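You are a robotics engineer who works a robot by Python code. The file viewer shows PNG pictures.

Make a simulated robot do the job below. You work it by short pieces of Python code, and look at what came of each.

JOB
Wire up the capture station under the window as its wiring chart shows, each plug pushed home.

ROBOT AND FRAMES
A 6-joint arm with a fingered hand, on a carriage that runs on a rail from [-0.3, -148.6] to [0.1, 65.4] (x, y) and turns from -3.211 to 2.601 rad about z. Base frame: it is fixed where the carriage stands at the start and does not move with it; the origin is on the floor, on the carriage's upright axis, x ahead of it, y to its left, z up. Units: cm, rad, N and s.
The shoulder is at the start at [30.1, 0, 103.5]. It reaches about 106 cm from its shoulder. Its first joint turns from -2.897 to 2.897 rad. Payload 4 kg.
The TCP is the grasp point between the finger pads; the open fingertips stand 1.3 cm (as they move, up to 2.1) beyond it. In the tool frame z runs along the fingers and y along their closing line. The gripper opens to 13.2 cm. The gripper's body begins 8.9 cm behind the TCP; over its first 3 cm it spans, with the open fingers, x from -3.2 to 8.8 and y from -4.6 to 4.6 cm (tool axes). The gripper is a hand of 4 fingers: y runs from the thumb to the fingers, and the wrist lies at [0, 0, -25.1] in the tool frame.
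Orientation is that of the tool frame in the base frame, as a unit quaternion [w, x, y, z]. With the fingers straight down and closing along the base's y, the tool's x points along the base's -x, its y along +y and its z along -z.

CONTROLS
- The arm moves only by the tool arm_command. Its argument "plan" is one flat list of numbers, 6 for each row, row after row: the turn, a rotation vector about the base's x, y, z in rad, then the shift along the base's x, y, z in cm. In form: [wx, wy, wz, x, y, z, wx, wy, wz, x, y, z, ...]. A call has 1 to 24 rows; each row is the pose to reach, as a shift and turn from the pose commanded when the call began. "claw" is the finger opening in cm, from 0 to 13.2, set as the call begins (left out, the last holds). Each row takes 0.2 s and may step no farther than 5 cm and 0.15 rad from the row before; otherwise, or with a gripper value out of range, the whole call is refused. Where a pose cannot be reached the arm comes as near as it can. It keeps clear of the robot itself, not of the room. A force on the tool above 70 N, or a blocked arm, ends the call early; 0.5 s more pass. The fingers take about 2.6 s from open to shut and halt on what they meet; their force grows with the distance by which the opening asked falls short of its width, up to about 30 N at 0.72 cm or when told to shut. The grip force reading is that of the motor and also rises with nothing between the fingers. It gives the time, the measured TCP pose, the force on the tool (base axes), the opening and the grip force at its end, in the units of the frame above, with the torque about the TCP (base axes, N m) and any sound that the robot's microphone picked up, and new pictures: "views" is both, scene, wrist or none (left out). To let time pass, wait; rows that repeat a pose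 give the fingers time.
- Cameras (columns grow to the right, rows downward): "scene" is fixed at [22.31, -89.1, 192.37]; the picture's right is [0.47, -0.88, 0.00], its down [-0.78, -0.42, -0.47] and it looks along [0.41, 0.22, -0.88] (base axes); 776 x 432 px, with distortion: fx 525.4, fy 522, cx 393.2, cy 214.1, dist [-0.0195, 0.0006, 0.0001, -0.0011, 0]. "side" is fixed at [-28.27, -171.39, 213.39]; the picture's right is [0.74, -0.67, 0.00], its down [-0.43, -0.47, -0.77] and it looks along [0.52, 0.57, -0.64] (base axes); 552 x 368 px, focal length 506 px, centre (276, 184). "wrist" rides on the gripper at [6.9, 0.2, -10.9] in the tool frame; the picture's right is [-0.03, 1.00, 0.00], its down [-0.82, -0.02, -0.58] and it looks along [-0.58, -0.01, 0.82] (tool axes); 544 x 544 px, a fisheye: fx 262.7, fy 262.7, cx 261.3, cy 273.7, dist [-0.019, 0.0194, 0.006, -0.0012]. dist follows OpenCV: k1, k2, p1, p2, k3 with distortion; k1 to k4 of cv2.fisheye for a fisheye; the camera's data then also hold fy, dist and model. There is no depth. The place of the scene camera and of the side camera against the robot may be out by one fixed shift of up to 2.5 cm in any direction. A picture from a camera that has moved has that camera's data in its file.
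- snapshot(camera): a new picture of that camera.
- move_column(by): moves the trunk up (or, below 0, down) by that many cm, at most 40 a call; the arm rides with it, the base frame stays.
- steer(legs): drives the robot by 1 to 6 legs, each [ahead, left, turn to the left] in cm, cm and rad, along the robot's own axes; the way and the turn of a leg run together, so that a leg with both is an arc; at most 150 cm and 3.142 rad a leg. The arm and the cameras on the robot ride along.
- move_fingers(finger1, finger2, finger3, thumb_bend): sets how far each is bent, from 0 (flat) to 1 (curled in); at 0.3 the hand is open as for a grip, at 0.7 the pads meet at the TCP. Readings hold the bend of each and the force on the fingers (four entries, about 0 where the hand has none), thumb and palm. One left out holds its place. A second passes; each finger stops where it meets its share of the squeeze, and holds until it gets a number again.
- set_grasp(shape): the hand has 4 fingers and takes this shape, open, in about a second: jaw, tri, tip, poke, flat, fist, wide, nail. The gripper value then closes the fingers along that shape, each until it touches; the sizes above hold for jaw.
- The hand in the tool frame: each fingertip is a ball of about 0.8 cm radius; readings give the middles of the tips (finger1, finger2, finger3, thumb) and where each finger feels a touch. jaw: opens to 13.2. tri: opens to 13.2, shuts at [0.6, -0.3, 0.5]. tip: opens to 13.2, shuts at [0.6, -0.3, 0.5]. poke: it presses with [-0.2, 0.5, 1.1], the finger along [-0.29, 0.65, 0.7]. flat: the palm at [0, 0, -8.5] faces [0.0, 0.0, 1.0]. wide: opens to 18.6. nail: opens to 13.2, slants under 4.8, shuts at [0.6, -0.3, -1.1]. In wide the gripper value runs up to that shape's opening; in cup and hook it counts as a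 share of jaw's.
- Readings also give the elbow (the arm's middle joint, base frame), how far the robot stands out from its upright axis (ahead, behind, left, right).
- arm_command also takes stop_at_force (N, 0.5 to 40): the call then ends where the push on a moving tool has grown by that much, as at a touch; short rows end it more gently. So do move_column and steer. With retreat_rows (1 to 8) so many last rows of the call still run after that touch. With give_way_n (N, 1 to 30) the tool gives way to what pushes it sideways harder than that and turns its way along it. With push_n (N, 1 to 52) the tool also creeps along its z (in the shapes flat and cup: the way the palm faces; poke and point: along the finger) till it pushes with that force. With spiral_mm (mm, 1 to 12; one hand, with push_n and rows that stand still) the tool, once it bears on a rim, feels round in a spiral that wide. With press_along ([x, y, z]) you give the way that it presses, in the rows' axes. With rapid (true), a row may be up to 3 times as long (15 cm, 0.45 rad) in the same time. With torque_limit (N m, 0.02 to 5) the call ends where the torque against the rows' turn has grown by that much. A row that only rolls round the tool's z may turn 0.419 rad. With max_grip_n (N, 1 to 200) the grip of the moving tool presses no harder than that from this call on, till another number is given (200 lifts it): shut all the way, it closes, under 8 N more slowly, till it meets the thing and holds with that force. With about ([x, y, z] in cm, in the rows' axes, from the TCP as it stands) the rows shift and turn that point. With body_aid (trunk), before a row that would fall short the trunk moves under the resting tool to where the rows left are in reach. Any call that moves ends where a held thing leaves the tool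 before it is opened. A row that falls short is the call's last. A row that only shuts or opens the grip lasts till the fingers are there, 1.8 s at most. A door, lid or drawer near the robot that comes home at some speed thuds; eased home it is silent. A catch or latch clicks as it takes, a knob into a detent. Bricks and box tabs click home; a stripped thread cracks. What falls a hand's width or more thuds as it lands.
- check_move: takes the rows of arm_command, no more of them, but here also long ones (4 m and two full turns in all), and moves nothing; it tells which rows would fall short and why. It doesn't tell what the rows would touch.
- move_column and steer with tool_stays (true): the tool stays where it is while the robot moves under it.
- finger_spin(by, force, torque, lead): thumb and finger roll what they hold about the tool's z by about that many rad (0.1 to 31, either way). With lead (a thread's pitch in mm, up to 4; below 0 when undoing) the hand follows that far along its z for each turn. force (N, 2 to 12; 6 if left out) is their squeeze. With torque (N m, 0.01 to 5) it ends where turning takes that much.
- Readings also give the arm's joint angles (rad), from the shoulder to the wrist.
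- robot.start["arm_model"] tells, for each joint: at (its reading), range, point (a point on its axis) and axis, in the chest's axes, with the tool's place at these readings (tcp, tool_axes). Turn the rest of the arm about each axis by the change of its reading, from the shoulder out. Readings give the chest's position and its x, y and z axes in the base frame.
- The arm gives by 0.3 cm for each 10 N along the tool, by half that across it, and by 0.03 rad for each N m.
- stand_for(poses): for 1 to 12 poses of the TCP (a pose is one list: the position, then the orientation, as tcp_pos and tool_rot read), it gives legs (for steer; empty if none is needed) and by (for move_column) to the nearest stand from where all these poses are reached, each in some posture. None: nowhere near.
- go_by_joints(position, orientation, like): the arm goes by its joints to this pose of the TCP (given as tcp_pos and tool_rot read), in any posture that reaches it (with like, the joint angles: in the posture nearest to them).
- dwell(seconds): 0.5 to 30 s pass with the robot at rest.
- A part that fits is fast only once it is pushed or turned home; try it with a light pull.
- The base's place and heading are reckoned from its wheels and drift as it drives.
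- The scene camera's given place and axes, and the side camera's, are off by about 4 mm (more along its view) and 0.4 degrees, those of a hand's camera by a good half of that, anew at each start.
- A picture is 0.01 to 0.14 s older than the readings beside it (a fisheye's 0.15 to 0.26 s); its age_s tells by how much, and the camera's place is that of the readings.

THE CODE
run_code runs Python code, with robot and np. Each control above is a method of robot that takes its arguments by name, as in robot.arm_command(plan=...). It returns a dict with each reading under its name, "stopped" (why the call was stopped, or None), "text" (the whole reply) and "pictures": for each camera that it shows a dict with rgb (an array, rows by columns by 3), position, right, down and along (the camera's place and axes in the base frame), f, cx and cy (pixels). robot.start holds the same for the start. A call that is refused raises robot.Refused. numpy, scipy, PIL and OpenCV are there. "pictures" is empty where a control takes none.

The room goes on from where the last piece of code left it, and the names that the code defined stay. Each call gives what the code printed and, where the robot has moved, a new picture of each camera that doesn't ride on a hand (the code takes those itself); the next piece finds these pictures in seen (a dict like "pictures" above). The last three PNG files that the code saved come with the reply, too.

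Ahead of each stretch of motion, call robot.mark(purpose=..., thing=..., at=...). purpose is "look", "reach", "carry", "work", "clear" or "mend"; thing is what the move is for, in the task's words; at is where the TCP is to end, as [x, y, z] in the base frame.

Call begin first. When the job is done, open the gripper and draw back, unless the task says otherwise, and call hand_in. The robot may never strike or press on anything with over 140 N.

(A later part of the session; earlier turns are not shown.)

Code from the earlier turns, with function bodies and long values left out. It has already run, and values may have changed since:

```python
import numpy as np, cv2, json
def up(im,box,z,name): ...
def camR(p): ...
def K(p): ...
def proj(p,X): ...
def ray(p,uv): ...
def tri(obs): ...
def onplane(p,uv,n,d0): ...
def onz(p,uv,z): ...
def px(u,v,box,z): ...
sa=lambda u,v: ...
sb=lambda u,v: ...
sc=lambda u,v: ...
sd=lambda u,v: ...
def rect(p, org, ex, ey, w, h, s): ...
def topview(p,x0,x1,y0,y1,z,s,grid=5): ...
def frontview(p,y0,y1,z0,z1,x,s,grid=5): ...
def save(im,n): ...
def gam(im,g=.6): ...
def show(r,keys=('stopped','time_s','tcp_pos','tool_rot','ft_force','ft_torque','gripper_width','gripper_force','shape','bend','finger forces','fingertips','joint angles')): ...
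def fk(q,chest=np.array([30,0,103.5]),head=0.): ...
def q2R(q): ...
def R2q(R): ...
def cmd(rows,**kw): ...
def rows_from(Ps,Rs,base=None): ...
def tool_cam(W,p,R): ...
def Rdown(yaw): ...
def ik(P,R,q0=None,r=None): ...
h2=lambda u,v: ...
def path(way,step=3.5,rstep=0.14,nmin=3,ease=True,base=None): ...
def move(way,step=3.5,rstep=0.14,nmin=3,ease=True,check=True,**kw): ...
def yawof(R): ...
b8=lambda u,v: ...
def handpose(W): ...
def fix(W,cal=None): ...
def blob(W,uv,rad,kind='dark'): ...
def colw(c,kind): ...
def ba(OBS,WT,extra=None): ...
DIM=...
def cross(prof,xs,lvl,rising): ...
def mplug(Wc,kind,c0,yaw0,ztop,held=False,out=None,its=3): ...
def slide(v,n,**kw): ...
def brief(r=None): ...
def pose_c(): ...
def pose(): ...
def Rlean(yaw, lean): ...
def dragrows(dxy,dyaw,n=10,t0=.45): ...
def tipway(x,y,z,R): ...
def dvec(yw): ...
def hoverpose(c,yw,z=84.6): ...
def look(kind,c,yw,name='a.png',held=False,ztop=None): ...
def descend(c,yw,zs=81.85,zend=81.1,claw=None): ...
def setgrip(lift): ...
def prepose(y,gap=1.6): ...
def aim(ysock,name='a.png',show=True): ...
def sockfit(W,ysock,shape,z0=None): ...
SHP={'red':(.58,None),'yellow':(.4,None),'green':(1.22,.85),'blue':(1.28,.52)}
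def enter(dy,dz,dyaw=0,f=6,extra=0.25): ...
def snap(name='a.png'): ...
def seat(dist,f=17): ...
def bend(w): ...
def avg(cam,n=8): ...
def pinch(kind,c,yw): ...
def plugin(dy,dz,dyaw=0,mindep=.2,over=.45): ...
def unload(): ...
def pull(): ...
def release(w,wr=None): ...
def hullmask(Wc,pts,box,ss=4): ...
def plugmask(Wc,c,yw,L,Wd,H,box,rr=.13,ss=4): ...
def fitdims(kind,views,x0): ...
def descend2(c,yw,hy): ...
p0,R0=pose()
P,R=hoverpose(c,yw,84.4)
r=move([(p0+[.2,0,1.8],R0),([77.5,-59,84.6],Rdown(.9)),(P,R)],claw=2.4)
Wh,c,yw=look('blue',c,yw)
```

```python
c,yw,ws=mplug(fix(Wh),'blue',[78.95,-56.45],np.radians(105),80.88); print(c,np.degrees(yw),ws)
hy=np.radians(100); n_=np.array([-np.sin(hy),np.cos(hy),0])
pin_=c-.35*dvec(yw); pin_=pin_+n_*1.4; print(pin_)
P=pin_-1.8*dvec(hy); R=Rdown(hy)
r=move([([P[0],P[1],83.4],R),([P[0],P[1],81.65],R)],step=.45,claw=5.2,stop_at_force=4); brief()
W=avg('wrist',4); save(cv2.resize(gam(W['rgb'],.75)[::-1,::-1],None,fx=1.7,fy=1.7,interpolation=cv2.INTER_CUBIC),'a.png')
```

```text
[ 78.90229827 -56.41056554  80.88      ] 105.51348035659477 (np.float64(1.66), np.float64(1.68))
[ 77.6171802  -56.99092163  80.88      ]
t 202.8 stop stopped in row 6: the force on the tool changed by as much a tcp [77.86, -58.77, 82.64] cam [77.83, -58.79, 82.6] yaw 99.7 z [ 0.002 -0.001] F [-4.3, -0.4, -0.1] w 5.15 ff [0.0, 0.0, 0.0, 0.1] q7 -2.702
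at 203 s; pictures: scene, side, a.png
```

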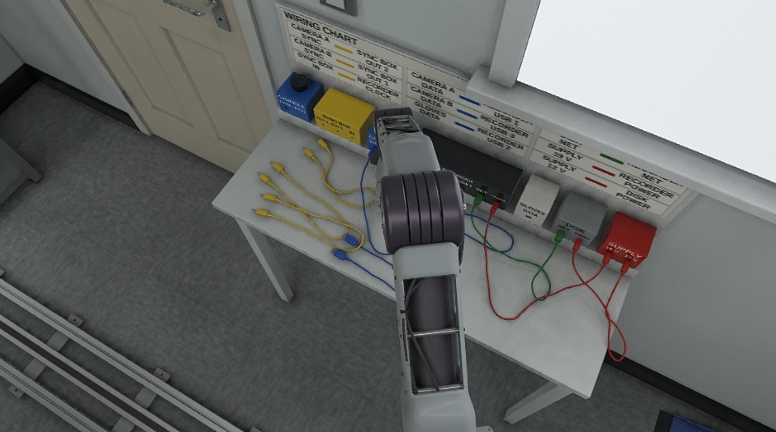

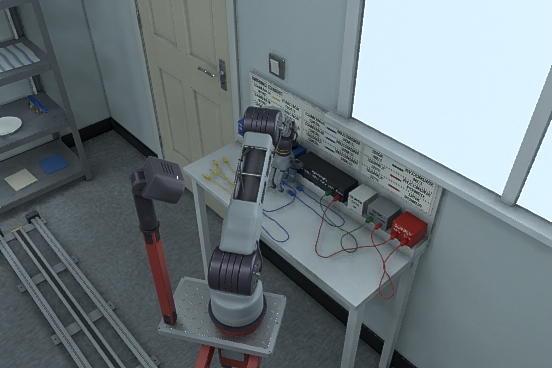

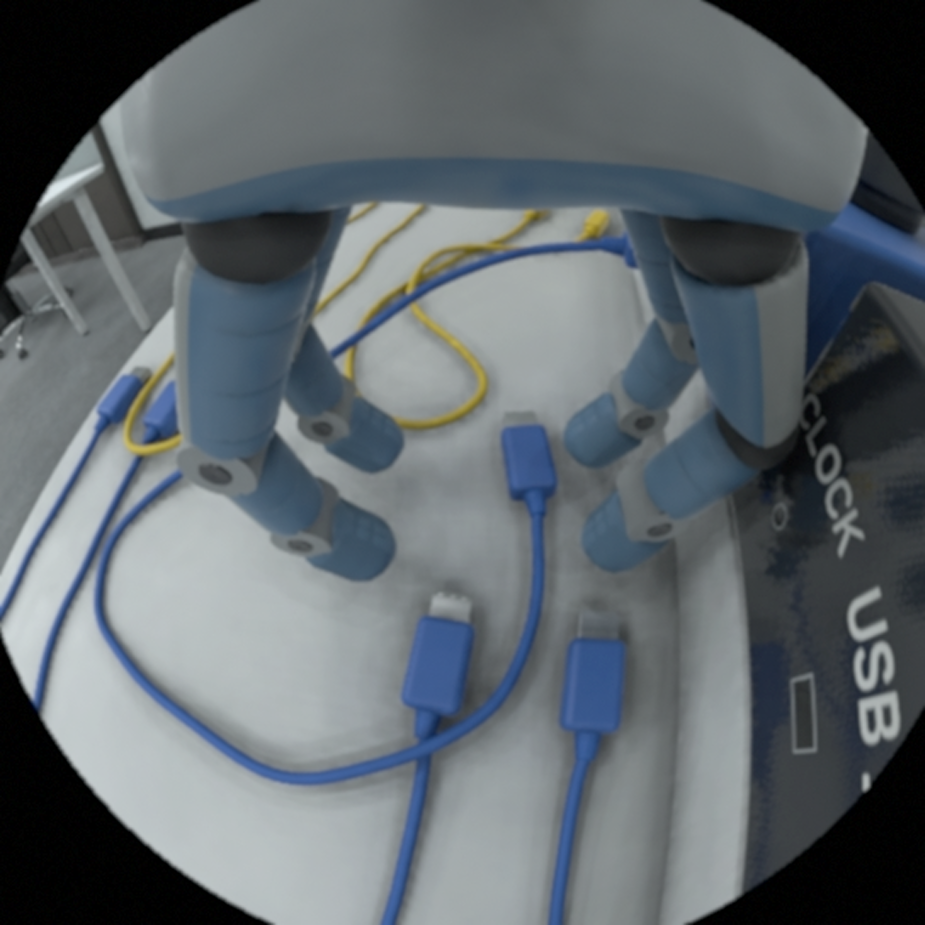

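```python
robot.mark(purpose='mend',thing='other plug of that blue cable',at=[77.8,-58.7,81.5])
p0,R0=pose(); pf=p0+R0.apply([-1.8,0,0]); print(pf)
R=Rdown(np.radians(91)); P=pf+np.array([-.08,.1,0])-R.apply([-1.8,0,0])
r=move([(P,R),([P[0],P[1],81.68],R)],step=.3,rstep=.06,stop_at_force=8); brief()
if r['tcp_pos'][2]<81.9:
    r=cmd([[0]*6]*3,claw=2.3); brief()
Wh,c,yw=look('blue',[78.0,-56.5],np.radians(100))
```

```text
[ 77.54260871 -57.00512089  82.61736107]
t 204.4 stop  tcp [77.73, -58.72, 81.63] cam [77.59, -58.78, 81.57] yaw 91.2 z [-0.008 -0.003] F [0.1, 0.7, -0.4] w 5.2 ff [0.0, 0.0, 0.0, 0.0] q7 -2.559 
t 206.1 stop  tcp [77.72, -58.72, 81.64] cam [77.59, -58.79, 81.58] yaw 91.2 z [-0.008 -0.003] F [-0.1, -0.05, 0.17] w 2.27 ff [0.1, 0.0, 0.1, 0.0] q7 -2.559 
plug [ 77.83 -56.53  80.88] yaw 106.3 w [1.7, 1.68]
at 206 s; pictures: scene, side, a.png
```

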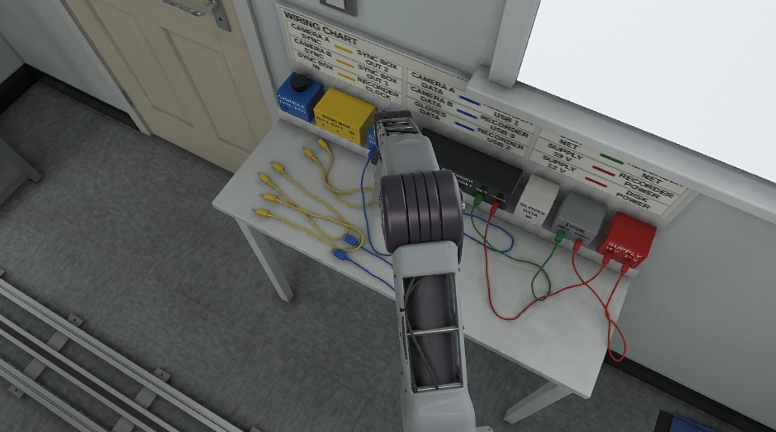

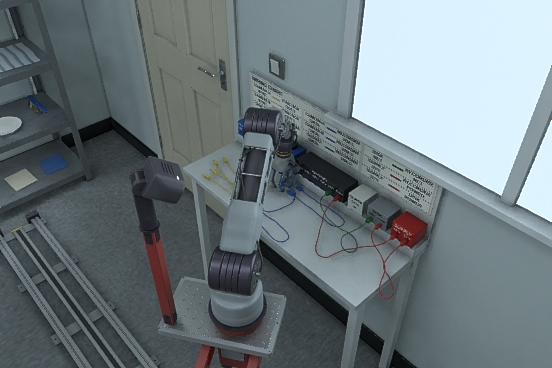

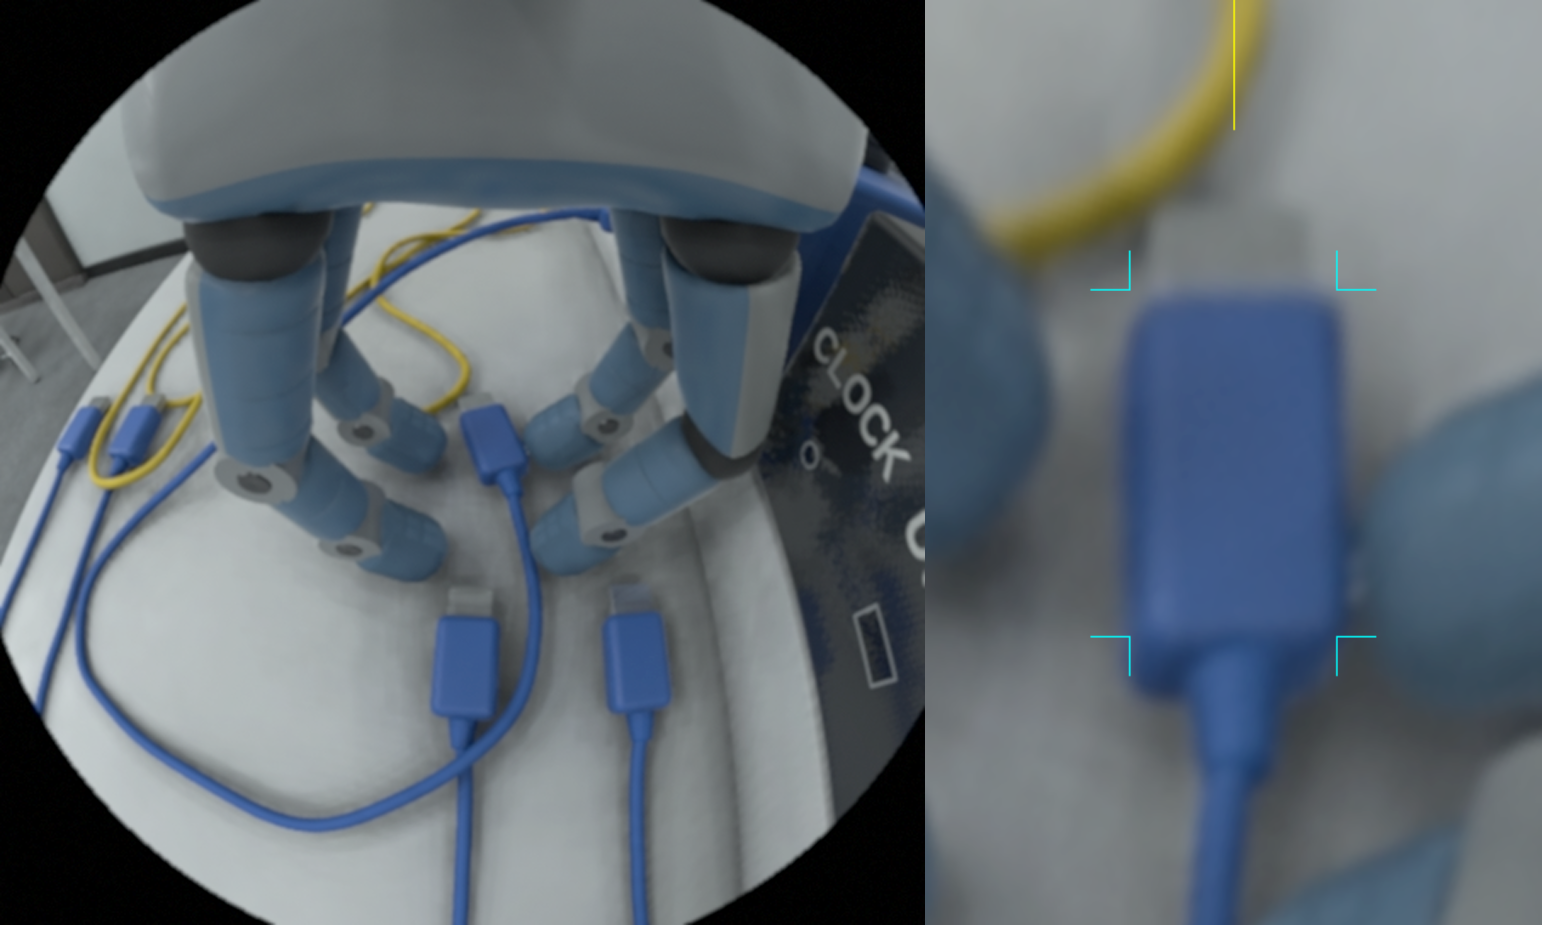

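```python
R=Rdown(np.radians(104.5)); P=np.array([77.45,-56.9,81.66])-R.apply([-1.8,0,0])
Ps,Rs=path([(P,R)],step=.3,rstep=.06,ease=False)
for i in range(6): Ps.append(P-[0,0,.08*(i+1)]); Rs.append(R)
r=cmd(rows_from(Ps,Rs),stop_at_force=2); brief(); print(r.get('touch'))
Wh,c,yw=look('blue',[77.6,-56.5],np.radians(106))
```

```text
t 209.0 stop stopped in row 10: the force on the tool changed by as much  tcp [77.96, -58.6, 81.57] cam [77.93, -58.59, 81.28] yaw 104.0 z [0.005 0.003] F [-0.3, -0.6, -0.2] w 2.32 ff [0.6, 0.0, 0.0, 0.1] q7 -2.779 
[[1.89, 1.76, 1.55], None, None, None]
plug [ 77.7  -56.39  80.88] yaw 108.2 w [1.63, 1.64]
at 209 s; pictures: scene, side, a.png
```

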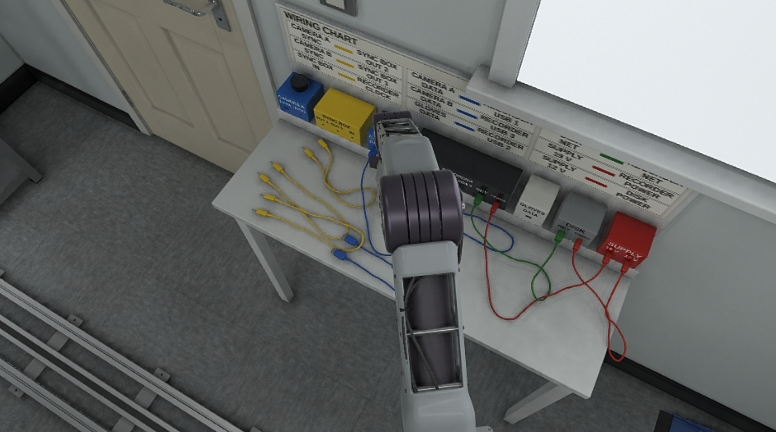

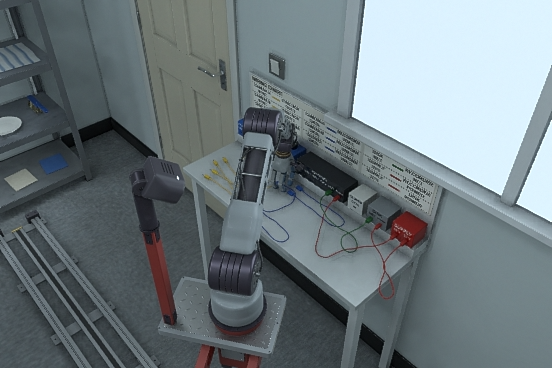

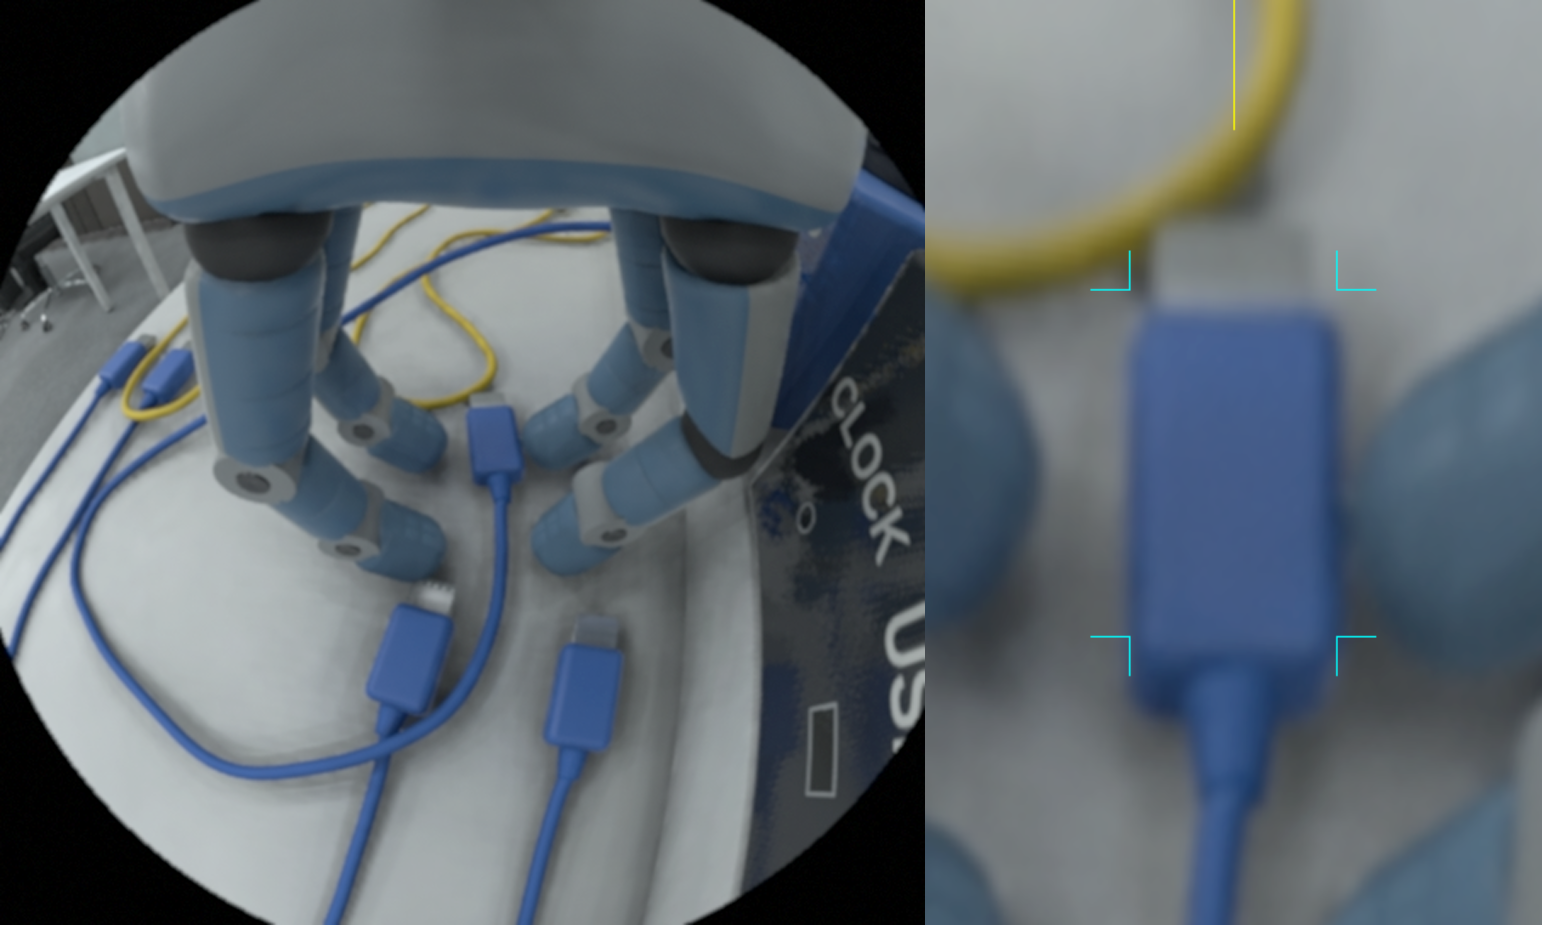

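```python
import inspect
def mplug(Wc,kind,c0,yaw0,ztop,held=False,out=None,its=3):
    D=DIM[kind]; c=np.array([c0[0],c0[1],ztop]); yw=yaw0; s=60
    A=2.8-(np.arange(int(5.6*s))+.5)/s; B=1.8-(np.arange(int(3.6*s))+.5)/s
    def cw(im):
        f=im.astype(float); return np.maximum(0,{'red':f[...,0]-f[...,1],'green':f[...,1]-np.maximum(f[...,0],f[...,2]),'blue':f[...,2]-f[...,1],'yellow':f[...,0]-f[...,2]}[kind])
    if not held:   # coarse search first
        best=None
        for dy_ in np.radians(np.arange(-16,17,4)):
            d=dvec(yaw0+dy_); n=np.array([-d[1],d[0],0]); w=cw(rect(Wc,c+3.5*d+3*n,-n,-d,6,7,15)).astype(np.float32)
            t=-np.ones((int((D['L']+.9)*15),int((D['W']+.7)*15)),np.float32)*.6; t[5:5+int((D['L']+.2)*15),5:5+int(D['W']*15)]=1
            m=cv2.matchTemplate(w,t,cv2.TM_CCORR); _,mx,_,loc=cv2.minMaxLoc(m)
            if best is None or mx>best[0]: best=(mx,c+(3.5-(loc[1]+5)/15-D['L']/2)*d+(3-(loc[0]+5)/15-D['W']/2)*n,yaw0+dy_)
        c,yw=best[1],best[2]
    for it in range(its):
        d=dvec(yw); n=np.array([-d[1],d[0],0]); w=cw(rect(Wc,c+2.8*d+1.8*n,-n,-d,3.6,5.6,s)); res=[]
        for lo,hi in ([(0.65,1.05),(-1.45,-1.2)] if held else [(0.5,1.0),(-1.15,-0.65)]):
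            pr=w[(A>lo)&(A<hi)].mean(0); top=pr[np.abs(B)<.3].mean(); e=[]
            for sg in(1,-1):
                m=(B*sg>0)&(B*sg<D['W']/2+.55); xs=np.abs(B[m]); o=np.argsort(xs); xs=xs[o]; p=pr[m][o]
                bg=p[xs>D['W']/2+.15].min(); e.append(sg*cross(p,xs,(top+bg)/2,False))
            res.append(((lo+hi)/2,(e[0]+e[1])/2,e[0]-e[1]))
        pr=w[:,np.abs(B)<.35].mean(1)[::-1]; Aa=A[::-1]; m=Aa>0.3; top=pr[(Aa>.3)&(Aa<.8)].mean(); bg=pr[(Aa>1.5)&(Aa<2.0)].min()
        af=cross(pr[m],Aa[m],(top+bg)/2,False)
        sl=(res[0][1]-res[1][1])/(res[0][0]-res[1][0]); b0=res[0][1]-sl*res[0][0]
        if not np.isfinite([sl,af]).all(): print('fit failed',res,af); break
        c=c+b0*n+(af-D['L']/2)*d; yw+=np.arctan(sl)
    d=dvec(yw); n=np.array([-d[1],d[0],0])
    im=gam(rect(Wc,c+3.6*d+2.4*n,-n,-d,4.8,7.2,80),.7).copy()
    P2=lambda a,b:(int((2.4-b)*80),int((3.6-a)*80))
    for sa_ in(1,-1):
        for sb_ in(1,-1):
            cv2.line(im,P2(sa_*D['L']/2,sb_*D['W']/2),P2(sa_*D['L']/2,sb_*(D['W']/2+.3)),(0,255,255),1); cv2.line(im,P2(sa_*D['L']/2,sb_*D['W']/2),P2(sa_*(D['L']/2+.3),sb_*D['W']/2),(0,255,255),1)
    cv2.line(im,P2(3.6,0),P2(2.6,0),(255,255,0),1)
    if out is not None: out.append(im)
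    return c,yw,(round(res[0][2],2),round(res[1][2],2))
ok=pinch('blue',c,yw); print(ok)
```

```text
t 209.8 stop  tcp [77.96, -58.6, 81.57] cam [77.93, -58.59, 81.28] yaw 104.0 z [0.005 0.003] F [0.1, -0.05, 0.52] w 2.41 ff [0.6, 9.9, 10.0, 0.0] q7 -2.779 
[[1.76, 1.85, 0.41], [-1.86, 1.32, 0.31], [-1.8, -1.46, 0.37], [1.84, -1.94, 0.52]] [[1.94, 1.79, 1.52], [-1.93, 0.82, 0.35], [-1.76, -0.88, 0.38], None]
before [-2.07 -0.31  0.55] dyaw 4.4 after [-2.18 -0.02  0.55] dyaw 3.2 [1.61, 1.67]
zpick 81.42 lift 0.11
grip [-2.08 -0.02  0.44] zaxis 0.87 dyaw 3.2
True
at 210 s; pictures: scene, side, c.png
```

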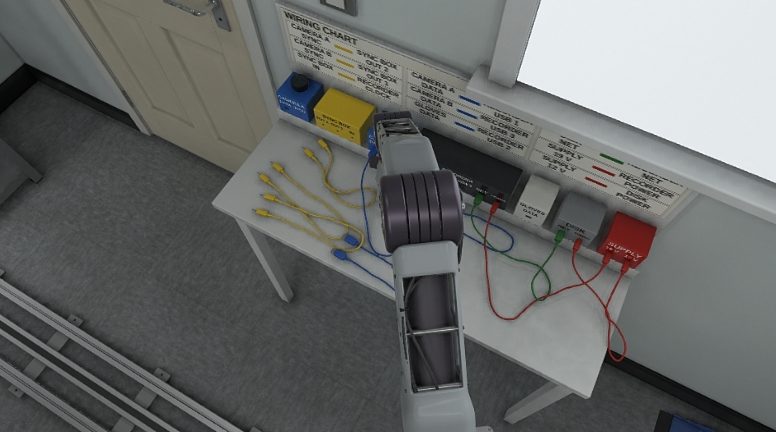

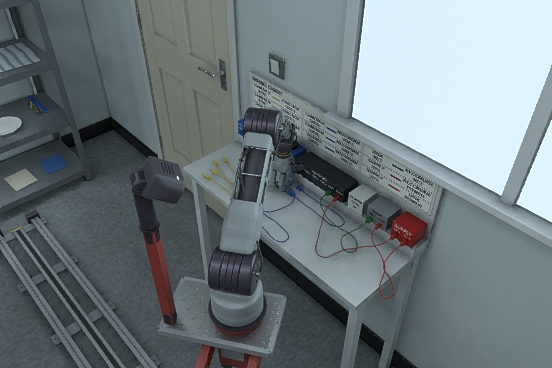

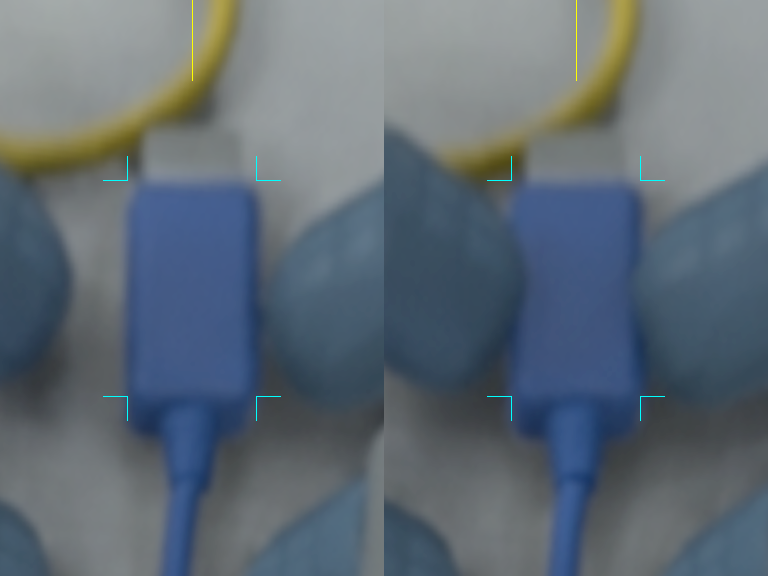

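```python
p0,R0=pose(); P,R=prepose(-74.0,1.8)
robot.mark(purpose='carry',thing='blue plug to RECORDER USB 3',at=[P[0]+2.9,P[1],P[2]])
r=move([(p0+[-.8,0,2.6],Rdown(1.75)),([74.5,-65,87.3],Rdown(.9)),([75.8,-72.8,87.8],Rdown(.1)),(P,R)],rstep=.125); brief()
W=aim(-74.0); ys,zs=sockfit(W,-74.0,SHP['blue'])
```

```text
t 213.5 stop  tcp [78.23, -74.02, 86.99] cam [78.45, -73.8, 86.93] yaw -3.0 z [0.004 0.004] F [0.0, 0.8, 0.9] w 2.42 ff [0.0, 10.1, 10.0, 0.1] q7 -1.136 
in tool [-2.11 -0.06  0.44] was [-2.08 -0.02  0.44] plug yaw -0.6 [1.54, 1.64]
tip [ 82.86 -74.1   86.09] hand [ 78.34 -73.91  86.96] [ 78.34 -73.91  86.96]
socket y -73.86 z(on XF) 86.26 score 543
at 214 s; pictures: scene, side, a.png, b.png
```

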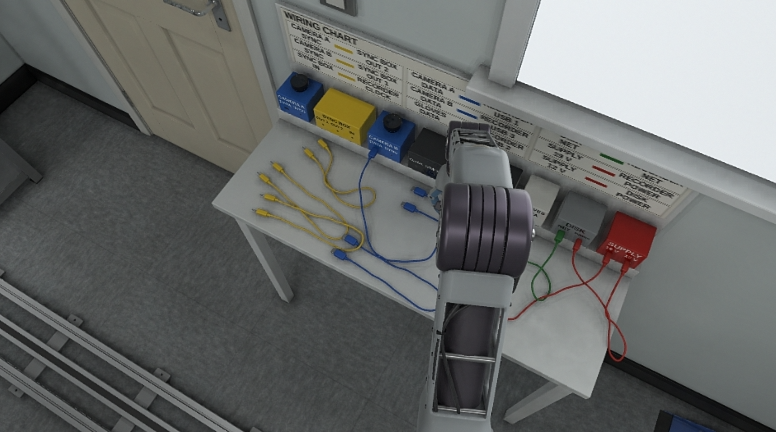

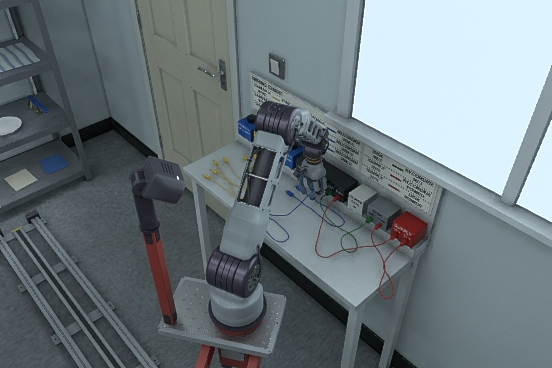

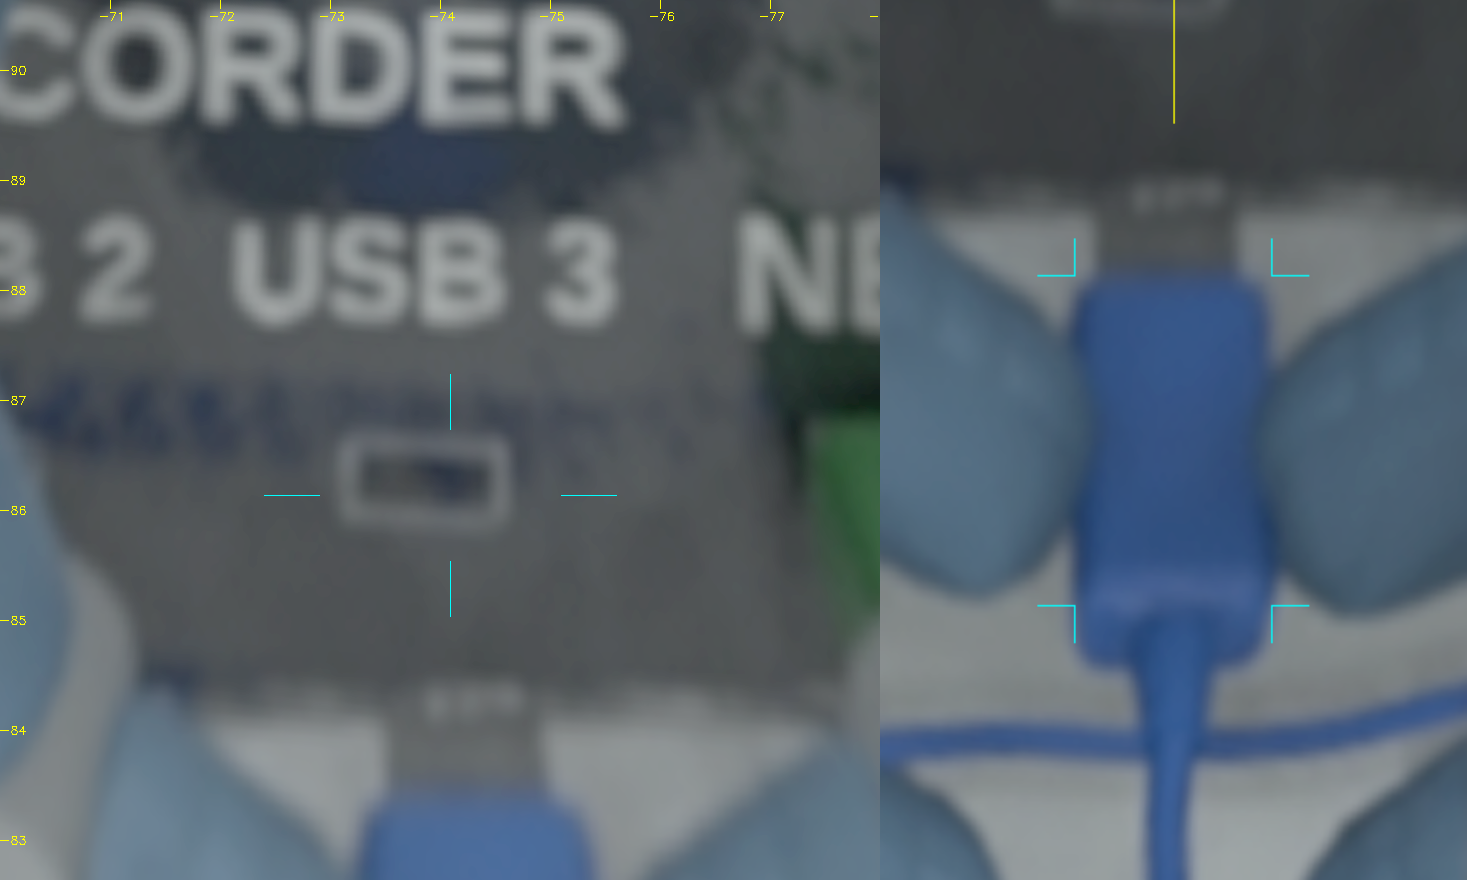

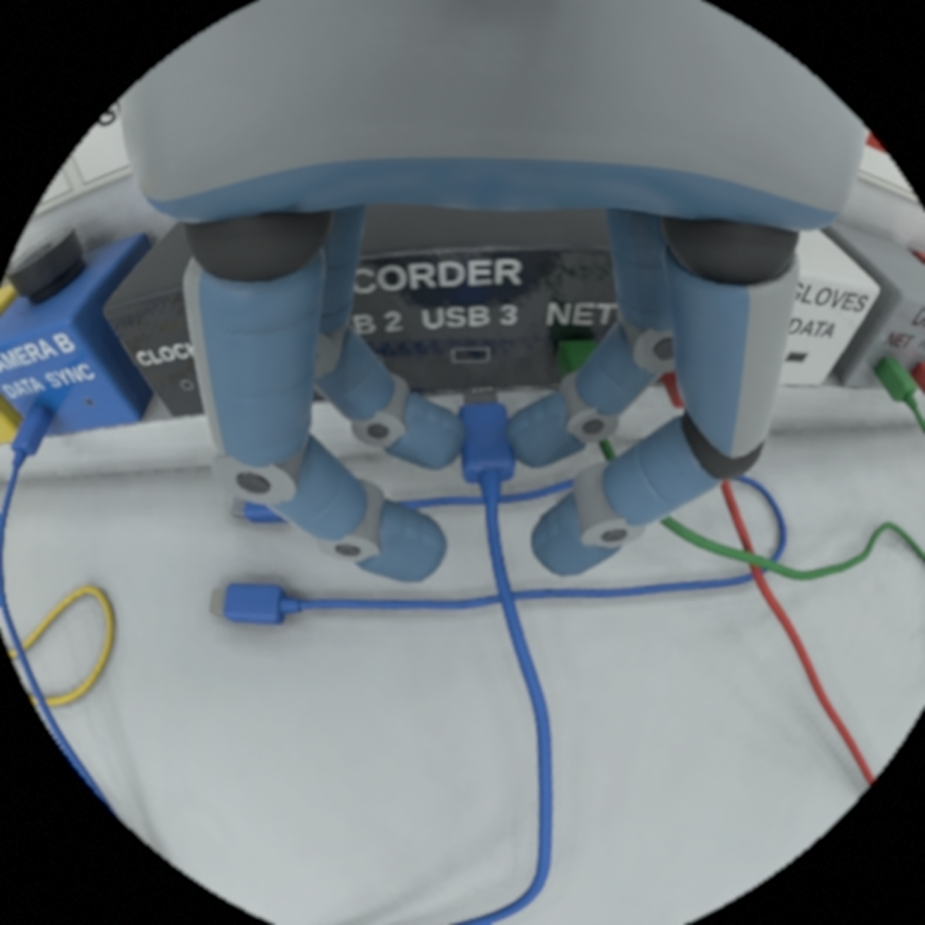

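```python
robot.mark(purpose='work',thing='blue plug into RECORDER USB 3',at=[81.2,-73.7,87.0])
dep=enter(0.19,0.10,np.radians(.6)); W=snap('a.png')
if dep>.3:
    r=slide([1.07-dep+.55,0,-.2],10,stop_at_force=16); brief(); print(r['ft_force'],r['ft_torque']); W=snap('b.png')
    if r.get('heard'): print(pull())
```

```text
t 216.8 stop stopped in row 14: the force on the tool changed by as much  tcp [80.71, -73.68, 86.97] cam [80.74, -73.72, 86.94] yaw -2.4 z [0.002 0.002] F [-3.2, 0.9, -0.2] w 2.42 ff [0.0, 10.4, 10.2, 0.0] q7 -1.159 
gap was 1.79 depth 0.60 of 1.07
t 219.1 stop  tcp [81.46, -73.64, 87.08] cam [81.46, -73.58, 86.82] yaw -2.4 z [-0.002  0.   ] F [-10.7, 0.2, 1.3] w 2.42 ff [0.1, 10.5, 10.7, 0.1] q7 -1.162 HEARD snap
[-10.7, 0.2, 1.3] [-0.01, 0.05, -0.03]
t 220.0 stop  tcp [81.31, -73.81, 87.06] cam [81.38, -73.8, 86.98] yaw -2.4 z [0.006 0.002] F [1.96, 1.54, -0.98] w 2.42 ff [0.0, 10.7, 9.1, 0.1] q7 -1.162 
1.96
at 220 s; pictures: scene, side, a.png, b.png
```

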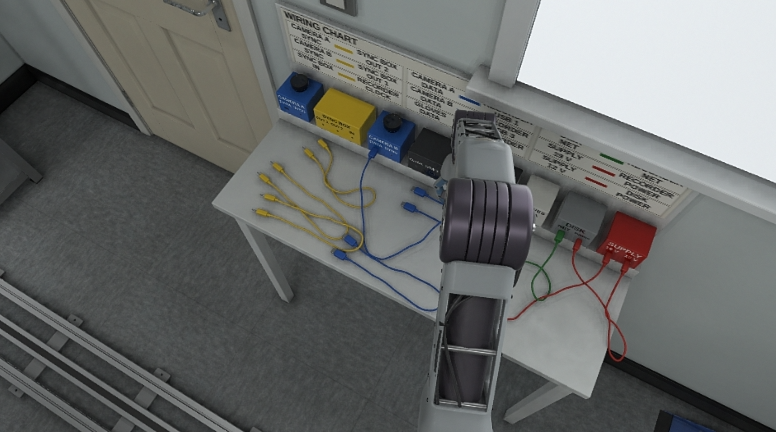

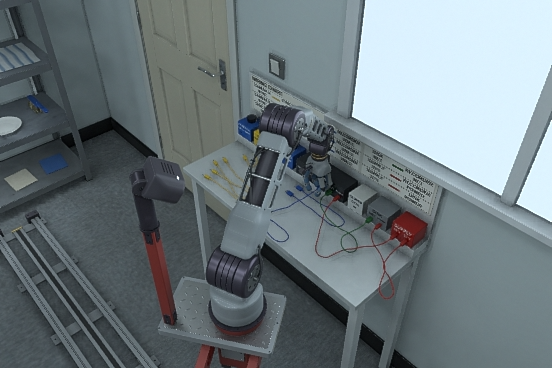

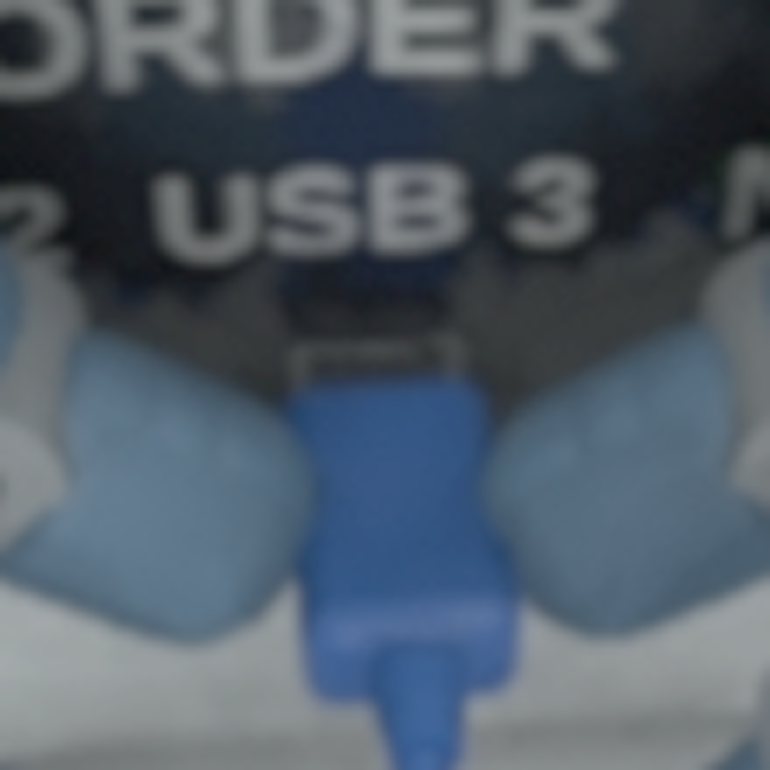

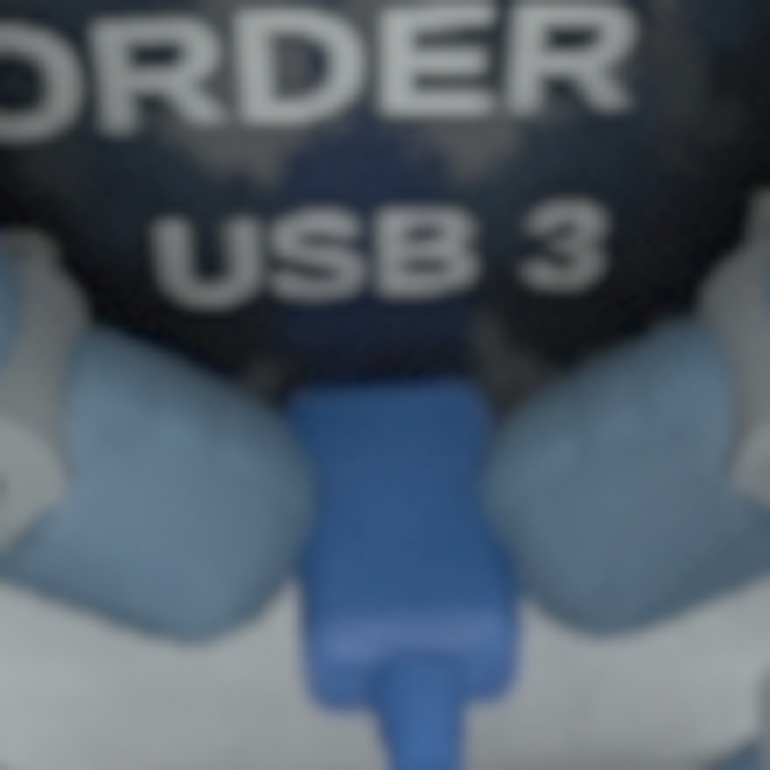

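```python
robot.mark(purpose='clear',thing='blue plug in RECORDER USB 3',at=[79.8,-73.5,90])
release(2.05)
c=np.array([77.25,-63.85]);yw=np.radians(89)
p0,R0=pose(); P,R=hoverpose(c,yw,84.6)
robot.mark(purpose='reach',thing='plug of the second blue cable',at=[P[0],P[1],81.4])
r=move([(p0+[-.3,0,2.0],R0),([78.3,-70.5,90.2],Rdown(.45)),([77.3,-66.3,88.3],Rdown(1.35)),(P,R)]); brief(); print(r['fingertips'])
Wh,c,yw=look('blue',c,yw)
```

```text
t 221.3 stop  tcp [81.13, -73.83, 86.99] cam [81.18, -73.71, 86.96] yaw -2.4 z [ 0.004 -0.   ] F [0.41, 0.71, 0.37] w 2.42 ff [0.0, 0.0, 0.0, 0.0] q7 -1.161 
[[1.76, 1.85, 0.41], [-1.82, 2.0, 0.41], [-1.74, -1.71, 0.57], [1.84, -1.94, 0.52]]
t 225.2 stop  tcp [77.26, -65.92, 84.56] cam [77.29, -65.95, 84.54] yaw 88.9 z [-0.004 -0.001] F [-0.3, 0.2, -0.1] w 2.42 ff [0.1, 0.0, 0.1, 0.0] q7 -2.609 
[[1.76, 1.85, 0.41], [-1.81, 1.89, 0.58], [-1.77, -1.91, 0.55], [1.84, -1.94, 0.52]]
plug [ 76.72 -63.89  80.88] yaw 90.1 w [1.62, 1.64]
at 225 s; pictures: scene, side, a.png
```

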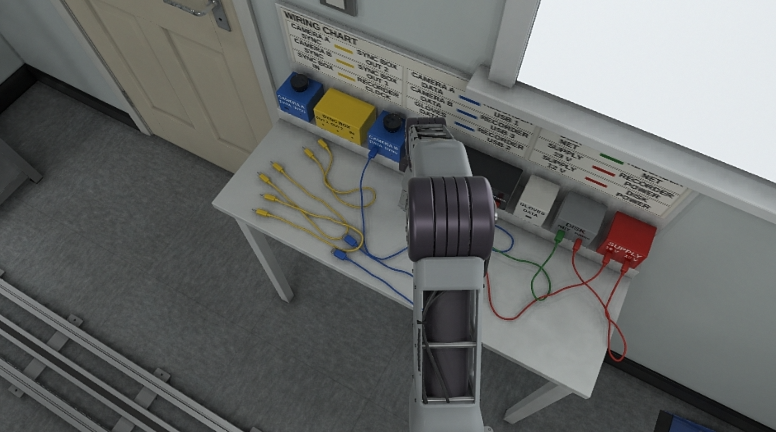

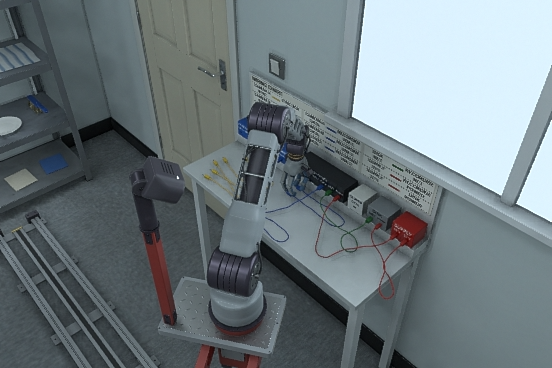

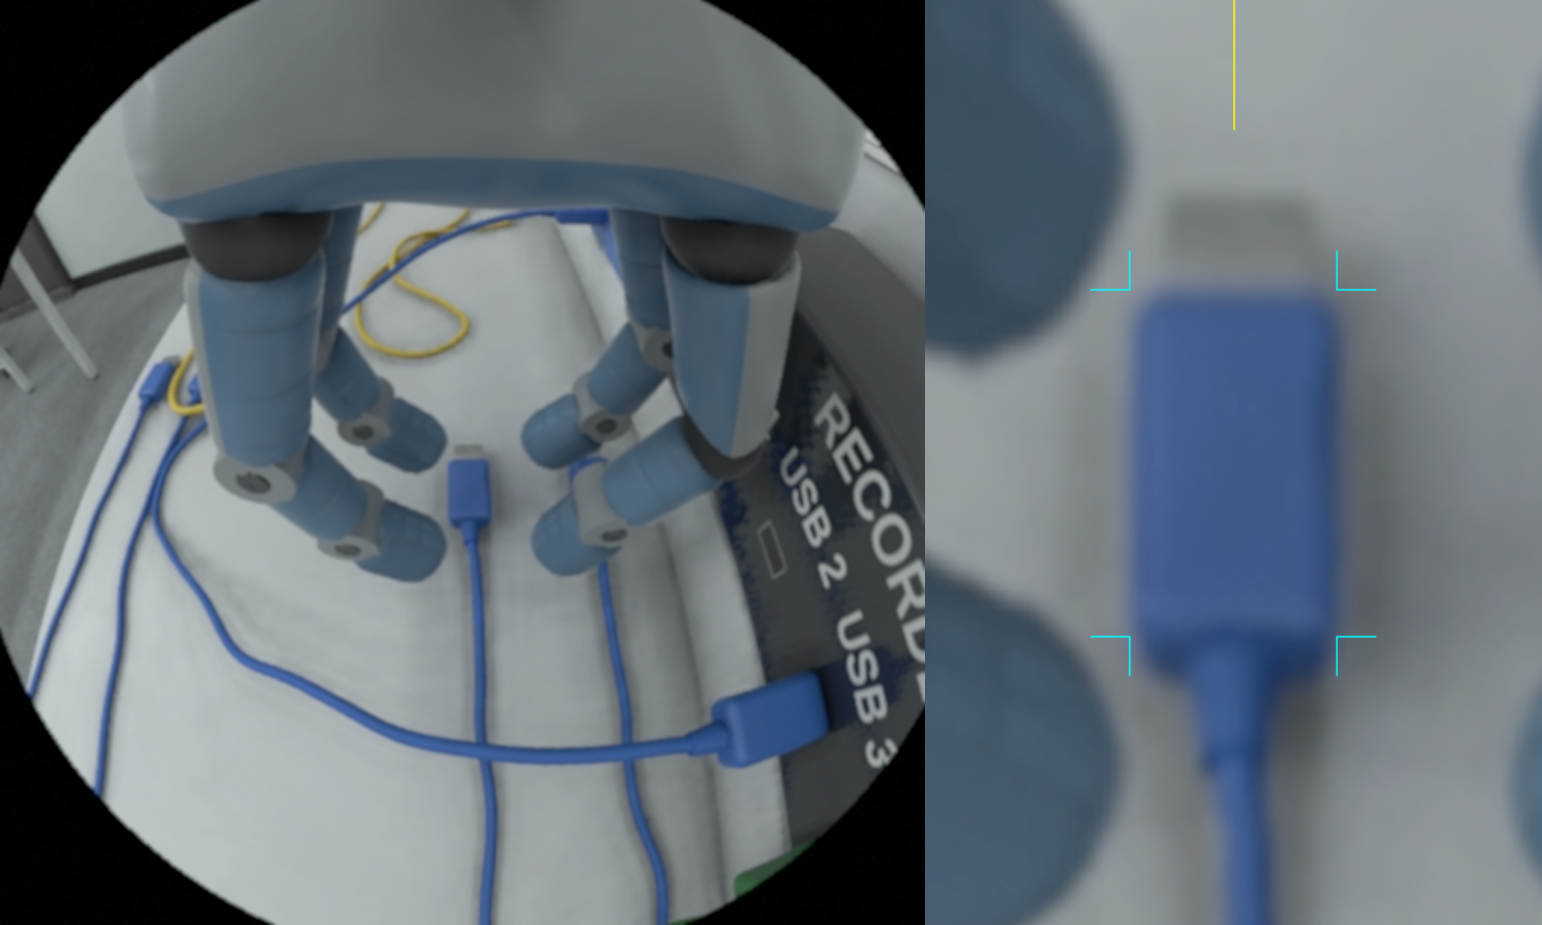

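```python
r=descend(c,yw); unload(); ok=pinch('blue',c,yw); print(ok)
if ok:
    p0,R0=pose(); P,R=prepose(-89.95,1.8)
    robot.mark(purpose='carry',thing='blue plug to GLOVES DATA',at=[P[0]+2.9,P[1],P[2]])
    r=move([(p0+[-.5,0,3],Rdown(1.5)),([73.5,-68.5,89.8],Rdown(.9)),([73.5,-80,91],Rdown(.15)),([76,-89,89.5],Rdown(0)),(P,R)],step=2.6,rstep=.125); brief()
    W=aim(-89.95); ys,zs=sockfit(W,-89.95,SHP['blue'])
```

```text
t 228.1 stop stopped in row 12: the force on the tool changed by as much  tcp [76.61, -66.08, 81.46] cam [76.63, -66.06, 81.45] yaw 89.8 z [0.004 0.001] F [-0.1, -0.4, 0.6] w 2.42 ff [0.4, 0.0, 0.0, 0.0] q7 -2.623 
touch [[1.99, 1.96, 1.45], None, None, None]
t 229.1 stop  tcp [76.61, -66.08, 81.46] cam [76.63, -66.06, 81.45] yaw 89.8 z [0.004 0.001] F [0.02, -0.09, 0.23] w 2.41 ff [0.3, 9.5, 9.6, 0.0] q7 -2.623 
[[1.76, 1.85, 0.41], [-1.77, 1.38, 0.34], [-1.86, -1.33, 0.31], [1.84, -1.94, 0.52]] [[2.01, 1.93, 1.52], [-1.82, 0.95, 0.44], [-1.76, -0.75, 0.28], None]
before [-2.36 -0.03  0.58] dyaw -0.8 after [-2.49  0.02  0.58] dyaw -0.5 [1.65, 1.62]
zpick 81.45 lift 0.13
grip [-2.37  0.03  0.45] zaxis 0.88 dyaw -0.5
True
t 233.6 stop  tcp [78.09, -89.87, 86.94] cam [78.28, -89.89, 86.91] yaw 0.8 z [0. 0.] F [0.2, 0.5, 0.2] w 2.42 ff [0.0, 10.6, 10.1, 0.0] q7 -1.48 
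in tool [-2.48 -0.01  0.44] was [-2.37  0.03  0.45] plug yaw -0.8 [1.63, 1.59]
tip [ 83.07 -89.88  86.04] hand [ 78.18 -89.88  86.92] [ 78.18 -89.88  86.92]
socket y -89.97 z(on XF) 86.18 score 9622
at 237 s; pictures: scene, side, c.png, a.png, b.png
```

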